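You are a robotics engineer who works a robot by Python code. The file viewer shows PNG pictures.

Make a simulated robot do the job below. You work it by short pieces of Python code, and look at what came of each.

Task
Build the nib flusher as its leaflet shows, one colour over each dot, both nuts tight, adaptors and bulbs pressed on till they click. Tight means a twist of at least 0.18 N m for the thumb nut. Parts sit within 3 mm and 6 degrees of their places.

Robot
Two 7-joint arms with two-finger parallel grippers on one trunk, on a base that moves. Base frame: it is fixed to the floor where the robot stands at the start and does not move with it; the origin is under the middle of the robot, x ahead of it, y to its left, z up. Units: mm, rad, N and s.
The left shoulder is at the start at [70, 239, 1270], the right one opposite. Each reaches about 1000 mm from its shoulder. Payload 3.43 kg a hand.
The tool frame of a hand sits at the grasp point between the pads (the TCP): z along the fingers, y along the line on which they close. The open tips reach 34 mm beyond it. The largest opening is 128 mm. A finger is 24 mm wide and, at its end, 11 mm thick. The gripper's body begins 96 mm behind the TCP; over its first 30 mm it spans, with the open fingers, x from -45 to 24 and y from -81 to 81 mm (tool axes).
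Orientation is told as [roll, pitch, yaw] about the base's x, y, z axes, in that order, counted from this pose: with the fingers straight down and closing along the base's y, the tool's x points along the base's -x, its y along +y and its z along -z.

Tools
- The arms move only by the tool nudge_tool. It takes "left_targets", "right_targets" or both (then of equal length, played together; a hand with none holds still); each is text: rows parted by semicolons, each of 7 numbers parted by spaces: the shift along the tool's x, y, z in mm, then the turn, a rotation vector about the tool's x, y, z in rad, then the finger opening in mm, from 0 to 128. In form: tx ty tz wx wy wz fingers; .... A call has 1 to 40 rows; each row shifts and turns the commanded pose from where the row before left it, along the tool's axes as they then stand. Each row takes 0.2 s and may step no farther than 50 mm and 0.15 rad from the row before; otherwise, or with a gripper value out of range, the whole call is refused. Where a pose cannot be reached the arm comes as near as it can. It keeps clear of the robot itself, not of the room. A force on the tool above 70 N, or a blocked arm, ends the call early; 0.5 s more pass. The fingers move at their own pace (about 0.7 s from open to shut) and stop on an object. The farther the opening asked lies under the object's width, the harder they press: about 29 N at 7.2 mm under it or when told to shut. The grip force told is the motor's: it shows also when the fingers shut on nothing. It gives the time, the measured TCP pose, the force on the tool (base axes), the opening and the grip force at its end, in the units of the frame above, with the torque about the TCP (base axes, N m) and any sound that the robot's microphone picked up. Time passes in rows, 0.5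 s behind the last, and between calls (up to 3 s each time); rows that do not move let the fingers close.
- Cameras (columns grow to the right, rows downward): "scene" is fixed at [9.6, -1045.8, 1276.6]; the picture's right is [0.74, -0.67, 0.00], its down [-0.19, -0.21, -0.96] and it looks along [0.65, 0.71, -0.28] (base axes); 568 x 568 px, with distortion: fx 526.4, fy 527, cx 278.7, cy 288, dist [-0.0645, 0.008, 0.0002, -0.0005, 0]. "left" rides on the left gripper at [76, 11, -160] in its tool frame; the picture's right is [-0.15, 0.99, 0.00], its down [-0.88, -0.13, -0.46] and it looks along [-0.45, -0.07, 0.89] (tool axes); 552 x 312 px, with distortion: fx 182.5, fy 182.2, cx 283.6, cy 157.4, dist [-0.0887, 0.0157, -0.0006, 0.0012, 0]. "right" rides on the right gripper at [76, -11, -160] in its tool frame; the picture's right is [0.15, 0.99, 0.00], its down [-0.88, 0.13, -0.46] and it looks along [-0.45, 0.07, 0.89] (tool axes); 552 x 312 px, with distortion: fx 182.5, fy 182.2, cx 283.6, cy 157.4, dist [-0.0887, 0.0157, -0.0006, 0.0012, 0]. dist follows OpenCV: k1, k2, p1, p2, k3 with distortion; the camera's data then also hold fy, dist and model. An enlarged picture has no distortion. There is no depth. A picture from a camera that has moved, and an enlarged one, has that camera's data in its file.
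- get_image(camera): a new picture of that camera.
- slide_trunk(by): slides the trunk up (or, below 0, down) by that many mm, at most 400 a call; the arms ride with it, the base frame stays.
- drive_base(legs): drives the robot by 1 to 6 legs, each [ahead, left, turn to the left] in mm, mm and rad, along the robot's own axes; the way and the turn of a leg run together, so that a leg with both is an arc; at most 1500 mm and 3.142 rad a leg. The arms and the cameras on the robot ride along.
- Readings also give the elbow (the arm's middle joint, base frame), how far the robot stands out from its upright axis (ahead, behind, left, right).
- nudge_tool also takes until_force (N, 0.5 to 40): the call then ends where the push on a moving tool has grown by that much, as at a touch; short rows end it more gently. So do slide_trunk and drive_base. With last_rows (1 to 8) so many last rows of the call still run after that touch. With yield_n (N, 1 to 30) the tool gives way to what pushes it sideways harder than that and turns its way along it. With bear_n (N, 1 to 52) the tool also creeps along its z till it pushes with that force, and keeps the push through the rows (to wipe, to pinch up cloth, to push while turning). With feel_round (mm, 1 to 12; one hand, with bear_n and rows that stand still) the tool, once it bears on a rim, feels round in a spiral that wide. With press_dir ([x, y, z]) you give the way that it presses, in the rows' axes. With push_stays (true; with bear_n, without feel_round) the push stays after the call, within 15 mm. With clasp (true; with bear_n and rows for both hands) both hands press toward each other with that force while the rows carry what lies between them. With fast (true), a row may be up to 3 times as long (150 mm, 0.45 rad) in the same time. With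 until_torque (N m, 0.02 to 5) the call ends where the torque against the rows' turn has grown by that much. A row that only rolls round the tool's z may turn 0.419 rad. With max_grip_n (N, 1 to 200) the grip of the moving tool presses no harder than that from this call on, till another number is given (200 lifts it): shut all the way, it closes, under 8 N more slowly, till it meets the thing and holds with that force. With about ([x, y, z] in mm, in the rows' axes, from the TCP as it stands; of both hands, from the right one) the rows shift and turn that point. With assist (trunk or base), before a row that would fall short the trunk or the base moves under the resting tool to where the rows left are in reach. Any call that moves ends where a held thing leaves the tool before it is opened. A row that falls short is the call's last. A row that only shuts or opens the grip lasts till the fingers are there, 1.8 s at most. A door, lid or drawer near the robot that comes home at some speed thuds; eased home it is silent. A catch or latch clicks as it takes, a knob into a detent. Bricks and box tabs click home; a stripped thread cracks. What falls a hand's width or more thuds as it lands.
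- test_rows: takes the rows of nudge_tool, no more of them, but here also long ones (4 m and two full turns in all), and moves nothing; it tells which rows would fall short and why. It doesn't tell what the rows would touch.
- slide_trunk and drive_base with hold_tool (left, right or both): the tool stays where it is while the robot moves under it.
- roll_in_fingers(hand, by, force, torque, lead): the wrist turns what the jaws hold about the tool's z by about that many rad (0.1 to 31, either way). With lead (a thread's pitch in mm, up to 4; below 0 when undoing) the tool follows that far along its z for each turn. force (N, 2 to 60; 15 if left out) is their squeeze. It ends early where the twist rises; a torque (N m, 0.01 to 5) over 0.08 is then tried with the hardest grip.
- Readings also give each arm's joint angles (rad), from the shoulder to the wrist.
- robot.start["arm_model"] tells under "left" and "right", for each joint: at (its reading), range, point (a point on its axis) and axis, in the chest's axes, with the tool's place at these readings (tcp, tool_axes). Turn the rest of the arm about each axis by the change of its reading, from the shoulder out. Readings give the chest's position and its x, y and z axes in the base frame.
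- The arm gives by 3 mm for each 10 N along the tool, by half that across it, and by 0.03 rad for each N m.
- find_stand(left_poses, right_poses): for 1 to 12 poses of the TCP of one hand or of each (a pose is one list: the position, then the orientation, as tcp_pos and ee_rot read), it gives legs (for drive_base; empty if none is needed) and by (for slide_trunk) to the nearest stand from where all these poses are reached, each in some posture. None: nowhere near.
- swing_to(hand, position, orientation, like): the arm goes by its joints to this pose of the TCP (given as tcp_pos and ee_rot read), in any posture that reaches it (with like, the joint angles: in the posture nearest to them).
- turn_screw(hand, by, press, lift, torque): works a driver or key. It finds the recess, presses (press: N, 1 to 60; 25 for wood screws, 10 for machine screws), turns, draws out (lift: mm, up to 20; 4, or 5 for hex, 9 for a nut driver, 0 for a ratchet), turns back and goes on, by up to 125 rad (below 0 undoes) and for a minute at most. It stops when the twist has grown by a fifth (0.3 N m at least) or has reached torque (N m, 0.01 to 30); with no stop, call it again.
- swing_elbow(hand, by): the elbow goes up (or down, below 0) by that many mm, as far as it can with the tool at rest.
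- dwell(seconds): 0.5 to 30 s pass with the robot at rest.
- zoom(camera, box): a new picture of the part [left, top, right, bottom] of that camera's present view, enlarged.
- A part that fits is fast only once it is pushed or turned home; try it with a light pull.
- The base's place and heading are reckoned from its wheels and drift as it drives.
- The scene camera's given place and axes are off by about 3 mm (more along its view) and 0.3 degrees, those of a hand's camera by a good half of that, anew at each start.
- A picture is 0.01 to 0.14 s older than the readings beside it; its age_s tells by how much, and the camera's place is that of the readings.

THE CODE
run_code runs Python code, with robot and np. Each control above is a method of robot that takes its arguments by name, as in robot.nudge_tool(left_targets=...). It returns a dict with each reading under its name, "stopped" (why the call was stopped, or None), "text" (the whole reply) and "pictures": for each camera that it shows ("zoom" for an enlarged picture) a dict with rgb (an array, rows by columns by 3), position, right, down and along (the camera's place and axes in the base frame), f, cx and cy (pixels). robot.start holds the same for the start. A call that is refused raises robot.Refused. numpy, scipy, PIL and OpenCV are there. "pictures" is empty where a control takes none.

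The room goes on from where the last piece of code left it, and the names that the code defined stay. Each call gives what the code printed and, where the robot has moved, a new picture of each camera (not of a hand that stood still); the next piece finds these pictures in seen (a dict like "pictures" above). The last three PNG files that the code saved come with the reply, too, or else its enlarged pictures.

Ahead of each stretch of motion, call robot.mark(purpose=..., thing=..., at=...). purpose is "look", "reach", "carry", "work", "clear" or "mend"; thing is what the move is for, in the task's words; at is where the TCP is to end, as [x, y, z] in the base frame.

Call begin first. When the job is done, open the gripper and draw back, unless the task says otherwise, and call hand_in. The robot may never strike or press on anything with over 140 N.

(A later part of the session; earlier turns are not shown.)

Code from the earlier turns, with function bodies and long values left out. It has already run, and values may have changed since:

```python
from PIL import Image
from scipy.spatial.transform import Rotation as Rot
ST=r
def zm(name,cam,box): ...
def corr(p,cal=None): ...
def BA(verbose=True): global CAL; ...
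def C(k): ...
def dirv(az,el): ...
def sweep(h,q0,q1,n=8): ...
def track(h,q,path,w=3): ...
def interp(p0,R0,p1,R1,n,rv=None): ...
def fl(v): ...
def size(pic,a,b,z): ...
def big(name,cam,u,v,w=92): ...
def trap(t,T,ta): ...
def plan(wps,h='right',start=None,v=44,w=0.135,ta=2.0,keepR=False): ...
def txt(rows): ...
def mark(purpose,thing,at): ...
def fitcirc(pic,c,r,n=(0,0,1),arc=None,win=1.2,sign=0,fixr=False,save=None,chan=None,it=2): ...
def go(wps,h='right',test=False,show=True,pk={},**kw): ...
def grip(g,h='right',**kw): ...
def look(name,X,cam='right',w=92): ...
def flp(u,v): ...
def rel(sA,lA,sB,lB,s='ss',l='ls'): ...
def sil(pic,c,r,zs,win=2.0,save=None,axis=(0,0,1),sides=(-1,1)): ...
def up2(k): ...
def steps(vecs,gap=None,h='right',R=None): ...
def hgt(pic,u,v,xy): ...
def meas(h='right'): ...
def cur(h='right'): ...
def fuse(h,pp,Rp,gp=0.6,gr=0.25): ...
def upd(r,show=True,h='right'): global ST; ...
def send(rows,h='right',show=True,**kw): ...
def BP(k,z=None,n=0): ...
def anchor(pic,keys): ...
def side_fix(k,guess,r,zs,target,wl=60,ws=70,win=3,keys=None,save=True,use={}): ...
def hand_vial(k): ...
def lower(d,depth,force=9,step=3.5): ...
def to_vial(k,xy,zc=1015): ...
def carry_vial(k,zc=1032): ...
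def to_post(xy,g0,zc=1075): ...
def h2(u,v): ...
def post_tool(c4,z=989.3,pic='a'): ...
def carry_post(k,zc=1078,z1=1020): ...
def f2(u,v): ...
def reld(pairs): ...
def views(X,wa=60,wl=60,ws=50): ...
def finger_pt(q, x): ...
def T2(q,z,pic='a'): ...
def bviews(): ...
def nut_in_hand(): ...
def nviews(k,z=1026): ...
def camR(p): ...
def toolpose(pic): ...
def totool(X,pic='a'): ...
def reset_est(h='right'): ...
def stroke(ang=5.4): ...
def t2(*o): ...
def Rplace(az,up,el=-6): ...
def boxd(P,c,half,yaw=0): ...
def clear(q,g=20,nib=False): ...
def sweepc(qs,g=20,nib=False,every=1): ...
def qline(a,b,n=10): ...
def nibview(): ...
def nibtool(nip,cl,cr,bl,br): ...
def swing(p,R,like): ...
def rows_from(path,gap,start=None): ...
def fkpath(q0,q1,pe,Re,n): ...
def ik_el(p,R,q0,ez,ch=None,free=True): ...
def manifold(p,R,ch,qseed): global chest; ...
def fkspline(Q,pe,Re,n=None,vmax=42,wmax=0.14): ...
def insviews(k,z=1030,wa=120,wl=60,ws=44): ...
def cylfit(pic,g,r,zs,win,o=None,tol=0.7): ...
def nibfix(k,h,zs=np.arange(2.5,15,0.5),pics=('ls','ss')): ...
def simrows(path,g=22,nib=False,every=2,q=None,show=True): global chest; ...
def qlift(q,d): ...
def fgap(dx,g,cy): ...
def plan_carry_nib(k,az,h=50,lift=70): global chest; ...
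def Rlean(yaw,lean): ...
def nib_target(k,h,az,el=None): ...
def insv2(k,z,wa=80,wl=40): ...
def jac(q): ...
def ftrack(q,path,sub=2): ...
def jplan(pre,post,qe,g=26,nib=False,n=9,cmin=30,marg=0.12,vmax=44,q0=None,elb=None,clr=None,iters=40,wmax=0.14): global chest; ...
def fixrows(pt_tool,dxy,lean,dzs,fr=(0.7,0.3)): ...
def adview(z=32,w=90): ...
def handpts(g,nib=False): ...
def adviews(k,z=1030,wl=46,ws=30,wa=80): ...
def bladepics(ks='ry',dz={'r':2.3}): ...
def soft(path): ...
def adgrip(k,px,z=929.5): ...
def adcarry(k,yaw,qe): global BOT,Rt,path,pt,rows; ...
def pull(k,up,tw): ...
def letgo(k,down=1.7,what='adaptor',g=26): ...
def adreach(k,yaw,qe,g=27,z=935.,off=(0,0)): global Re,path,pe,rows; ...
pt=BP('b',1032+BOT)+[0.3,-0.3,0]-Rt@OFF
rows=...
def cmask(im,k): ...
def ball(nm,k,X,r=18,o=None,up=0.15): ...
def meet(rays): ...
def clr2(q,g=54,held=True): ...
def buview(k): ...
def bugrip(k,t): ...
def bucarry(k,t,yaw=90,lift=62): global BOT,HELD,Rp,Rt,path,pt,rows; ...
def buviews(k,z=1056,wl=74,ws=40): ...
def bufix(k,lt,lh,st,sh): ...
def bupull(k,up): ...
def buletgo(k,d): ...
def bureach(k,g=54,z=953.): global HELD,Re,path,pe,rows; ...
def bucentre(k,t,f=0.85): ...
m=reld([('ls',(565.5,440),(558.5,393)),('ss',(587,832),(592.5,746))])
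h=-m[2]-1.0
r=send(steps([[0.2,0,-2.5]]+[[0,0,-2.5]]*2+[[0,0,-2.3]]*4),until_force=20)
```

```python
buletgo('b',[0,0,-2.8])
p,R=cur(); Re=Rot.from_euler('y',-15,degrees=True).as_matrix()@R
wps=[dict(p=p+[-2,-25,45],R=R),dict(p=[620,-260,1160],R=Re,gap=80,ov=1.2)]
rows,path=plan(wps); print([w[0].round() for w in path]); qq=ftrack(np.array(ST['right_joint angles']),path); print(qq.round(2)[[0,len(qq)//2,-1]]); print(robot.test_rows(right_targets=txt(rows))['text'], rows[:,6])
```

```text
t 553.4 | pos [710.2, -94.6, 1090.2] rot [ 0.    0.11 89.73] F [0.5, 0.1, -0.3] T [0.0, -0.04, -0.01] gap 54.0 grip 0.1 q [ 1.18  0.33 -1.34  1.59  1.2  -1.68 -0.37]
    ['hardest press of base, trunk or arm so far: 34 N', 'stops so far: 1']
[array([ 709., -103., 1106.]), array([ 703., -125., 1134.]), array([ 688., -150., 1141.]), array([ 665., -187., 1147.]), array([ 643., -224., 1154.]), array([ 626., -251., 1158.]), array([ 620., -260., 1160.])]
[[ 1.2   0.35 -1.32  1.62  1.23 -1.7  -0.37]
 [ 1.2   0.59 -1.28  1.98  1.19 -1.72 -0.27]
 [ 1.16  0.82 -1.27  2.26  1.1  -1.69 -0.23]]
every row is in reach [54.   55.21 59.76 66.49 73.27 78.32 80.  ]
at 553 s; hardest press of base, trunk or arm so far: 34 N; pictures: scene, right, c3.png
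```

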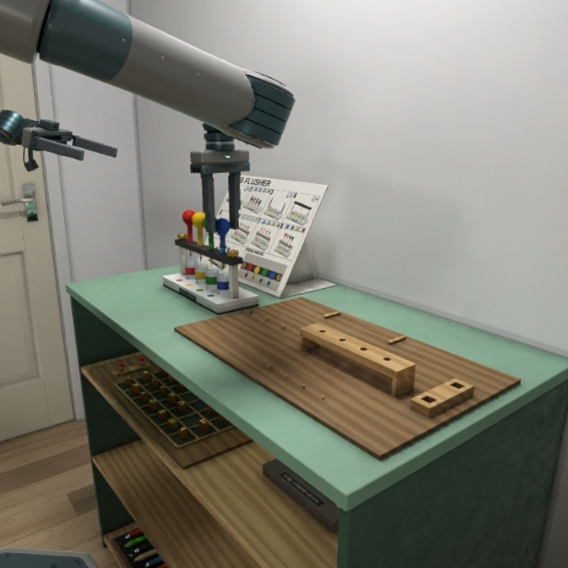

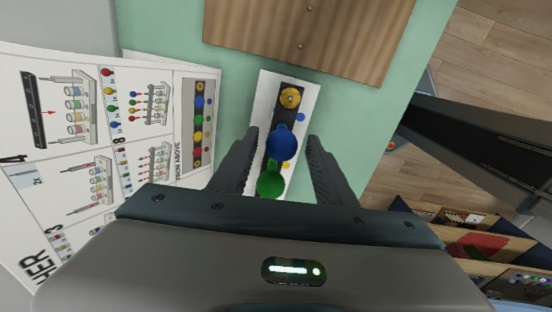

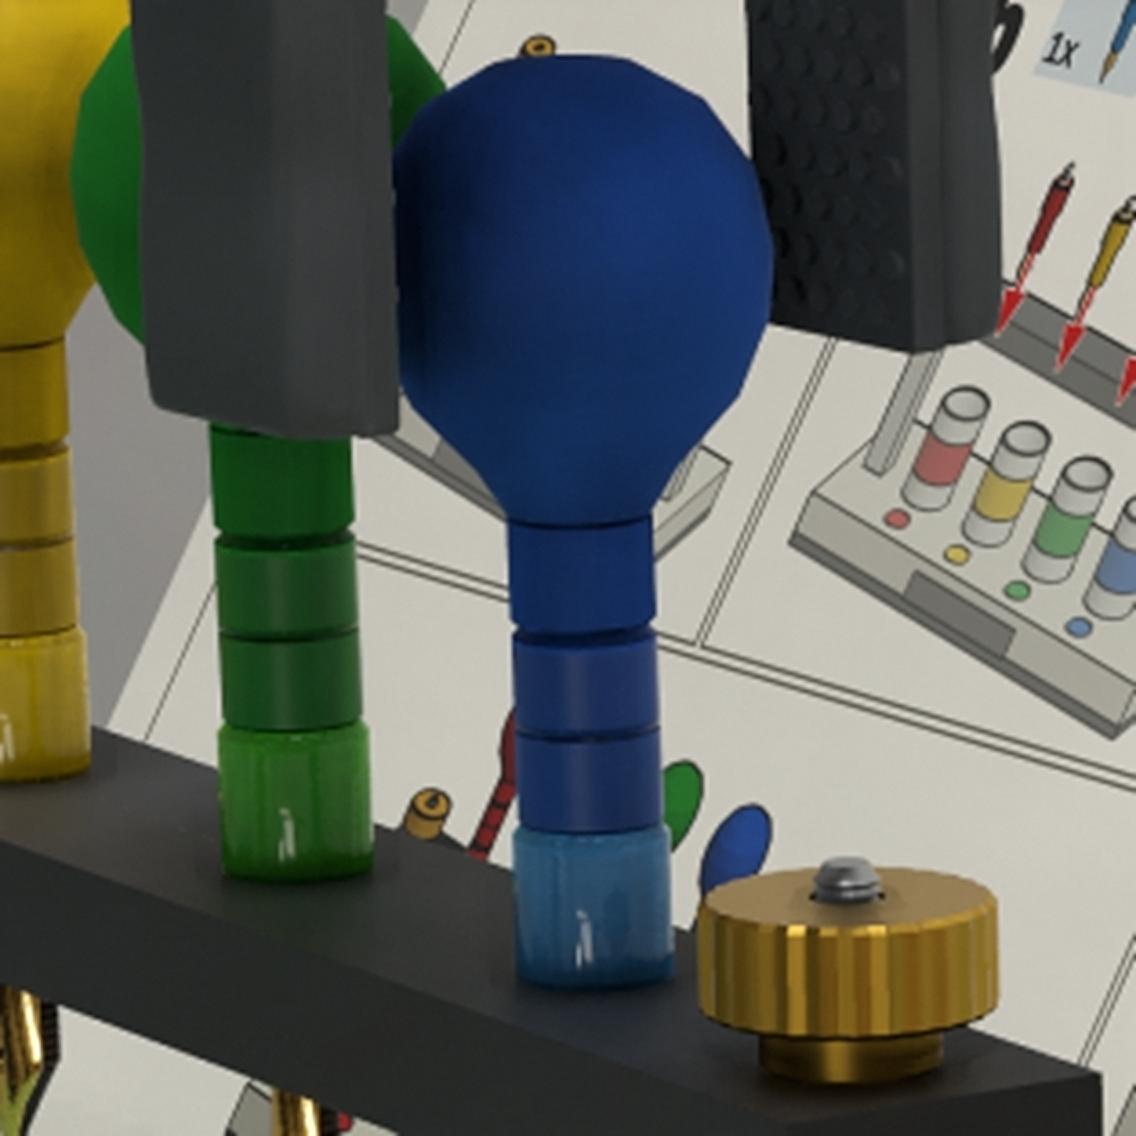

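```python
wps=[dict(p=p+[-2,-25,45],R=R),dict(p=[650,-300,1160],R=Re,gap=80,ov=1.2)]
mark('clear','nib flusher',[650,-300,1160])
go(wps)
look('f1',[719,-13,985],'scene',125); Image.fromarray(up2('f1')).save('c1.png')
look('f2',[719,-13,1035],'left',190); Image.fromarray(up2('f2')[::-1,::-1]).save('c2.png')
for k in 'rygb':
    X=BP(k,1066.3); look('fa',X,'scene',30); look('fb',X,'left',70); a=ball('fa',k,X); b=ball('fb',k,X); M=meet([a[:2],b[:2]]); print(k,(M-X).round(1),a[3:],b[3:])
bladepics('rygb',{}); import shutil; shutil.copy('c1.png','c3.png'); Image.fromarray(up2('f1')).save('c1.png'); Image.fromarray(up2('f2')[::-1,::-1]).save('c2.png')
```

```text
t 555.5 | pos [652.9, -301.6, 1158.5] rot [-14.78  -0.23  89.84] F [0.8, -0.6, 0.6] T [0.02, 0.01, -0.01] gap 79.2 grip 0.0 q [ 1.17  0.89 -1.25  2.16  1.12 -1.61 -0.38]
    ['hardest press of base, trunk or arm so far: 34 N', 'stops so far: 1']
    err [ 2.03 -1.12 -1.05] [0.07 0.08 0.03]
r [ 1.5 -0.   1.1] (np.int64(272), np.float64(0.14279093846854912)) (np.int64(234), np.float64(0.12986859153338814))
y [ 0.4 -0.5  0.9] (np.int64(291), np.float64(0.13837995627056113)) (np.int64(200), np.float64(0.15030592241223414))
g [ 0.7 -0.4  1. ] (np.int64(305), np.float64(0.1370050342860836)) (np.int64(177), np.float64(0.15770648039994795))
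b [ 0.5 -0.3  1. ] (np.int64(390), np.float64(0.13849363239678508)) (np.int64(148), np.float64(0.14405779468241933))
bsr view az 237.3 el 12.8
blr view az 129.1 el 28.5
bsy view az 236.2 el 13.2
bly view az 124.2 el 26.3
bsg view az 235.1 el 13.7
blg view az 120.1 el 24.3
bsb view az 233.8 el 14.2
blb view az 116.7 el 22.5
at 556 s; hardest press of base, trunk or arm so far: 34 N; pictures: scene, right, c3.png, c1.png, c2.png
```

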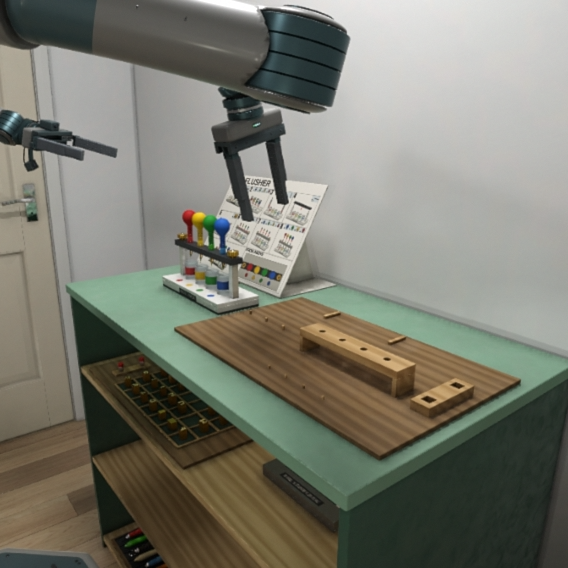

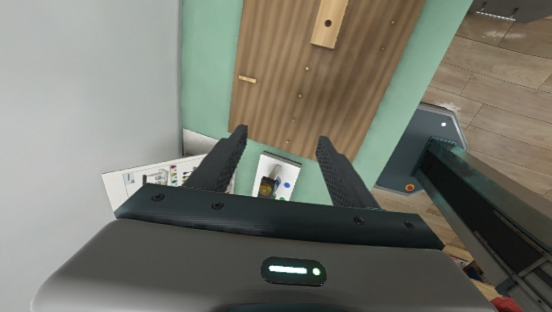

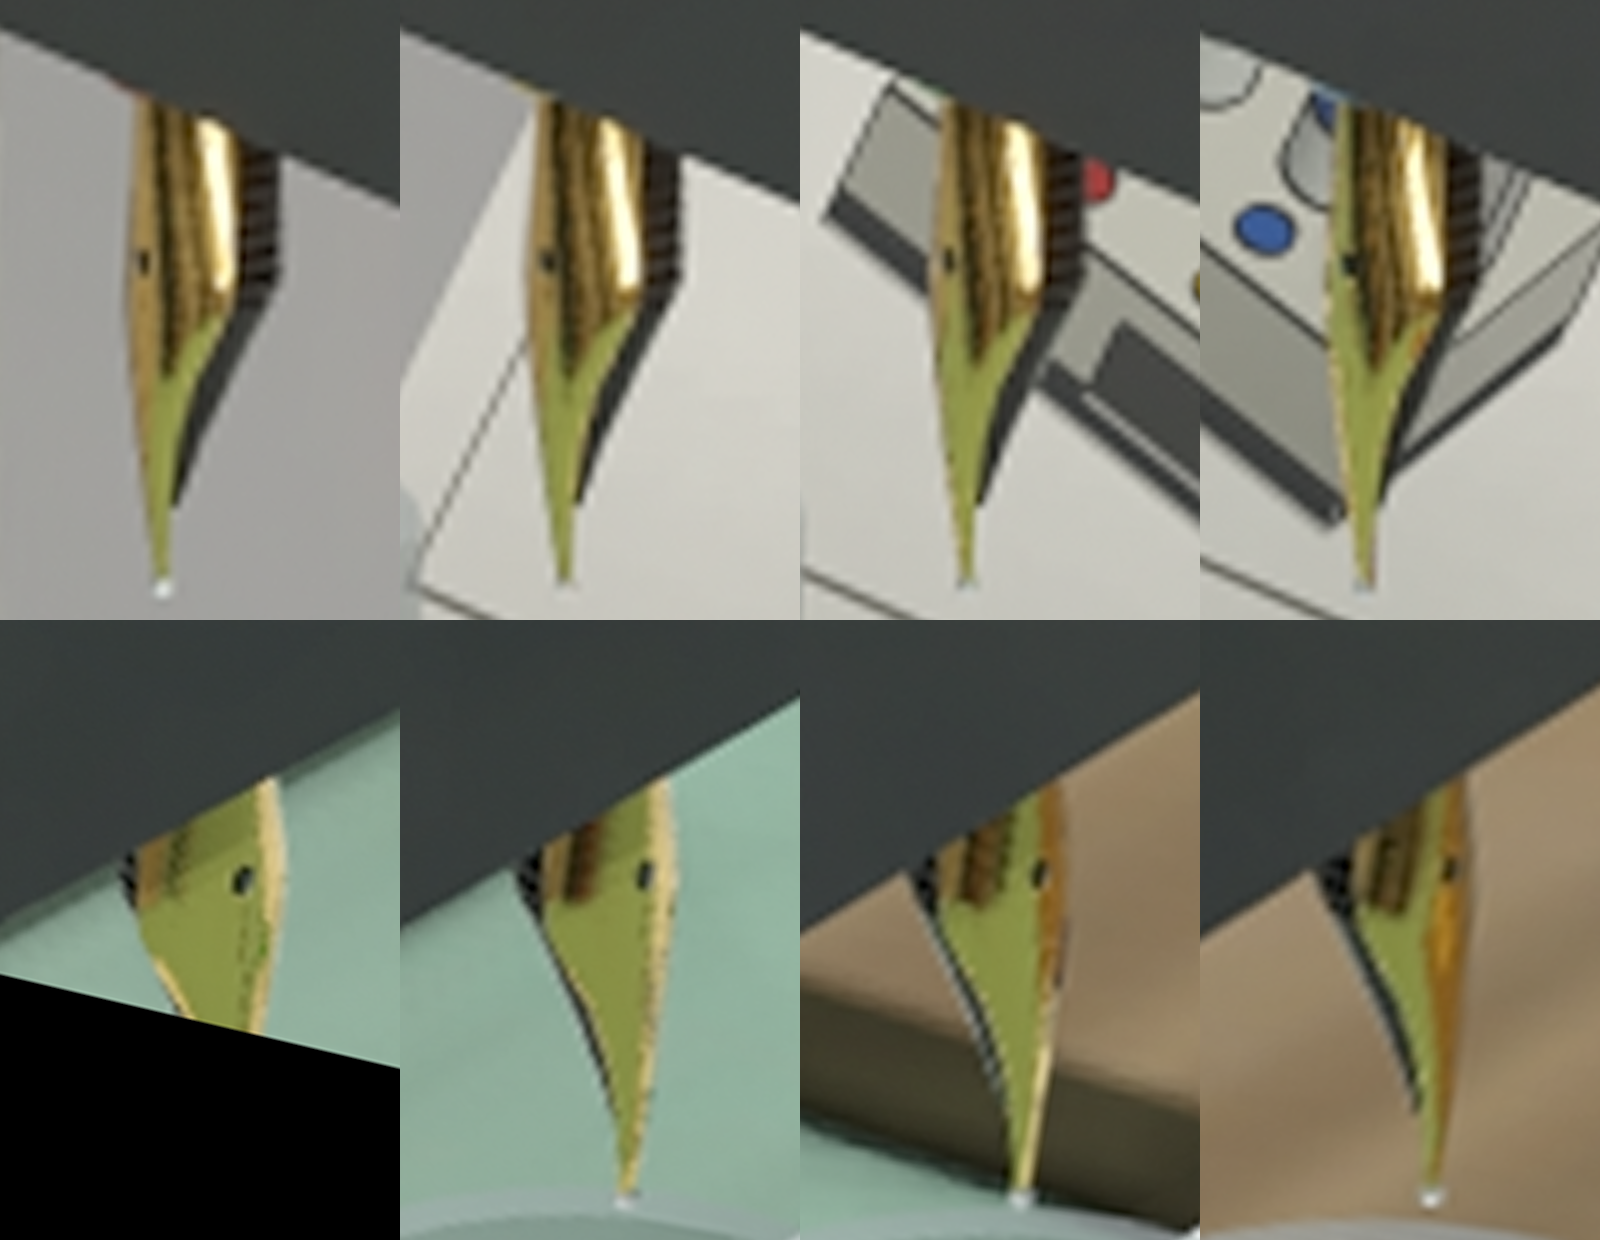

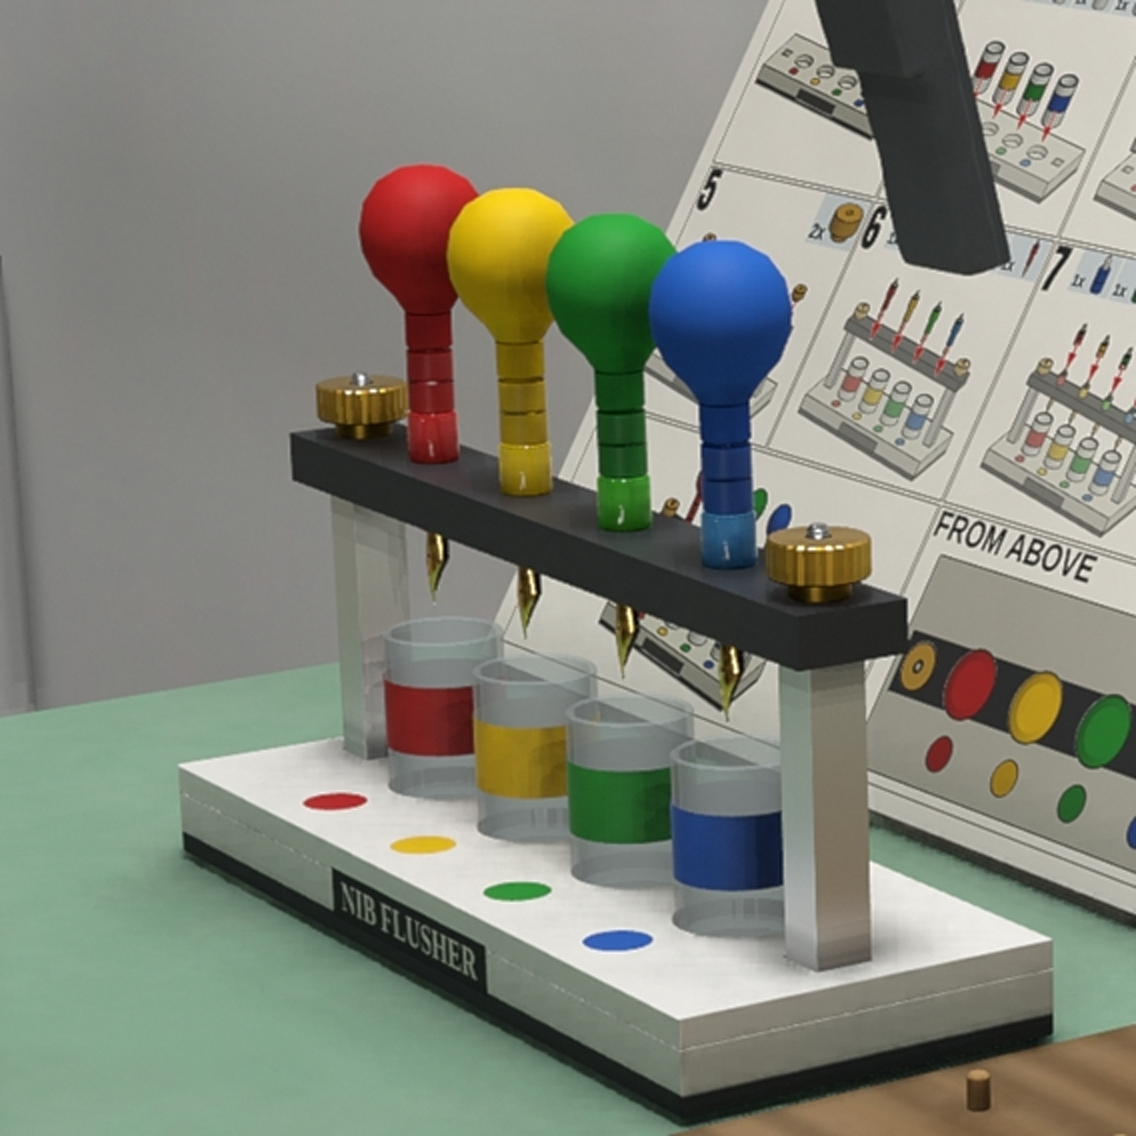

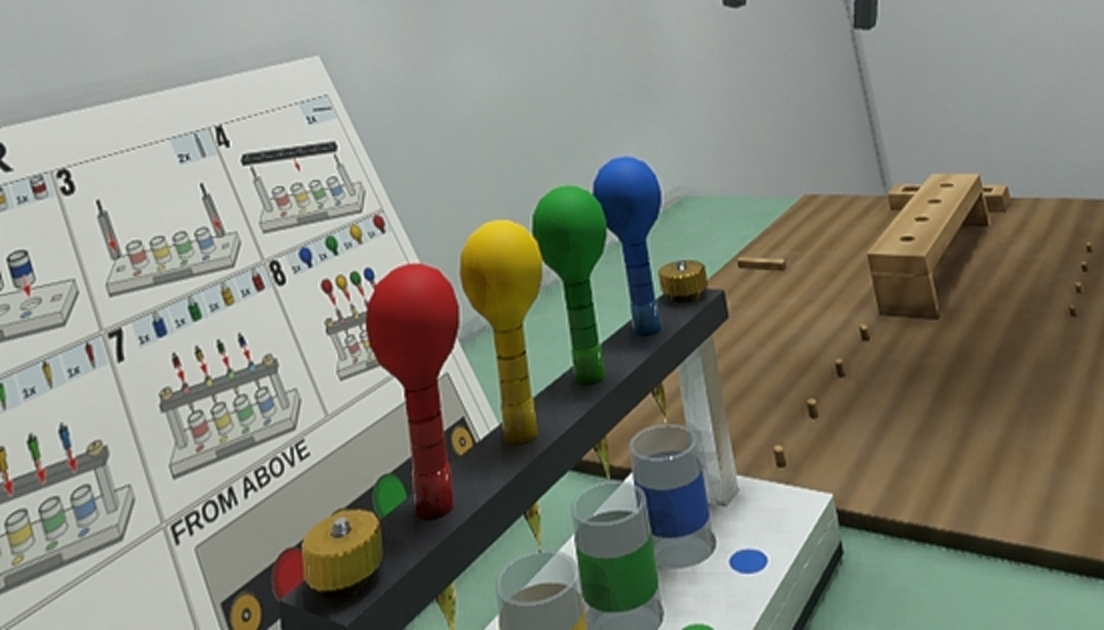

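Request:
hand_in()

```text
Handed in.
```

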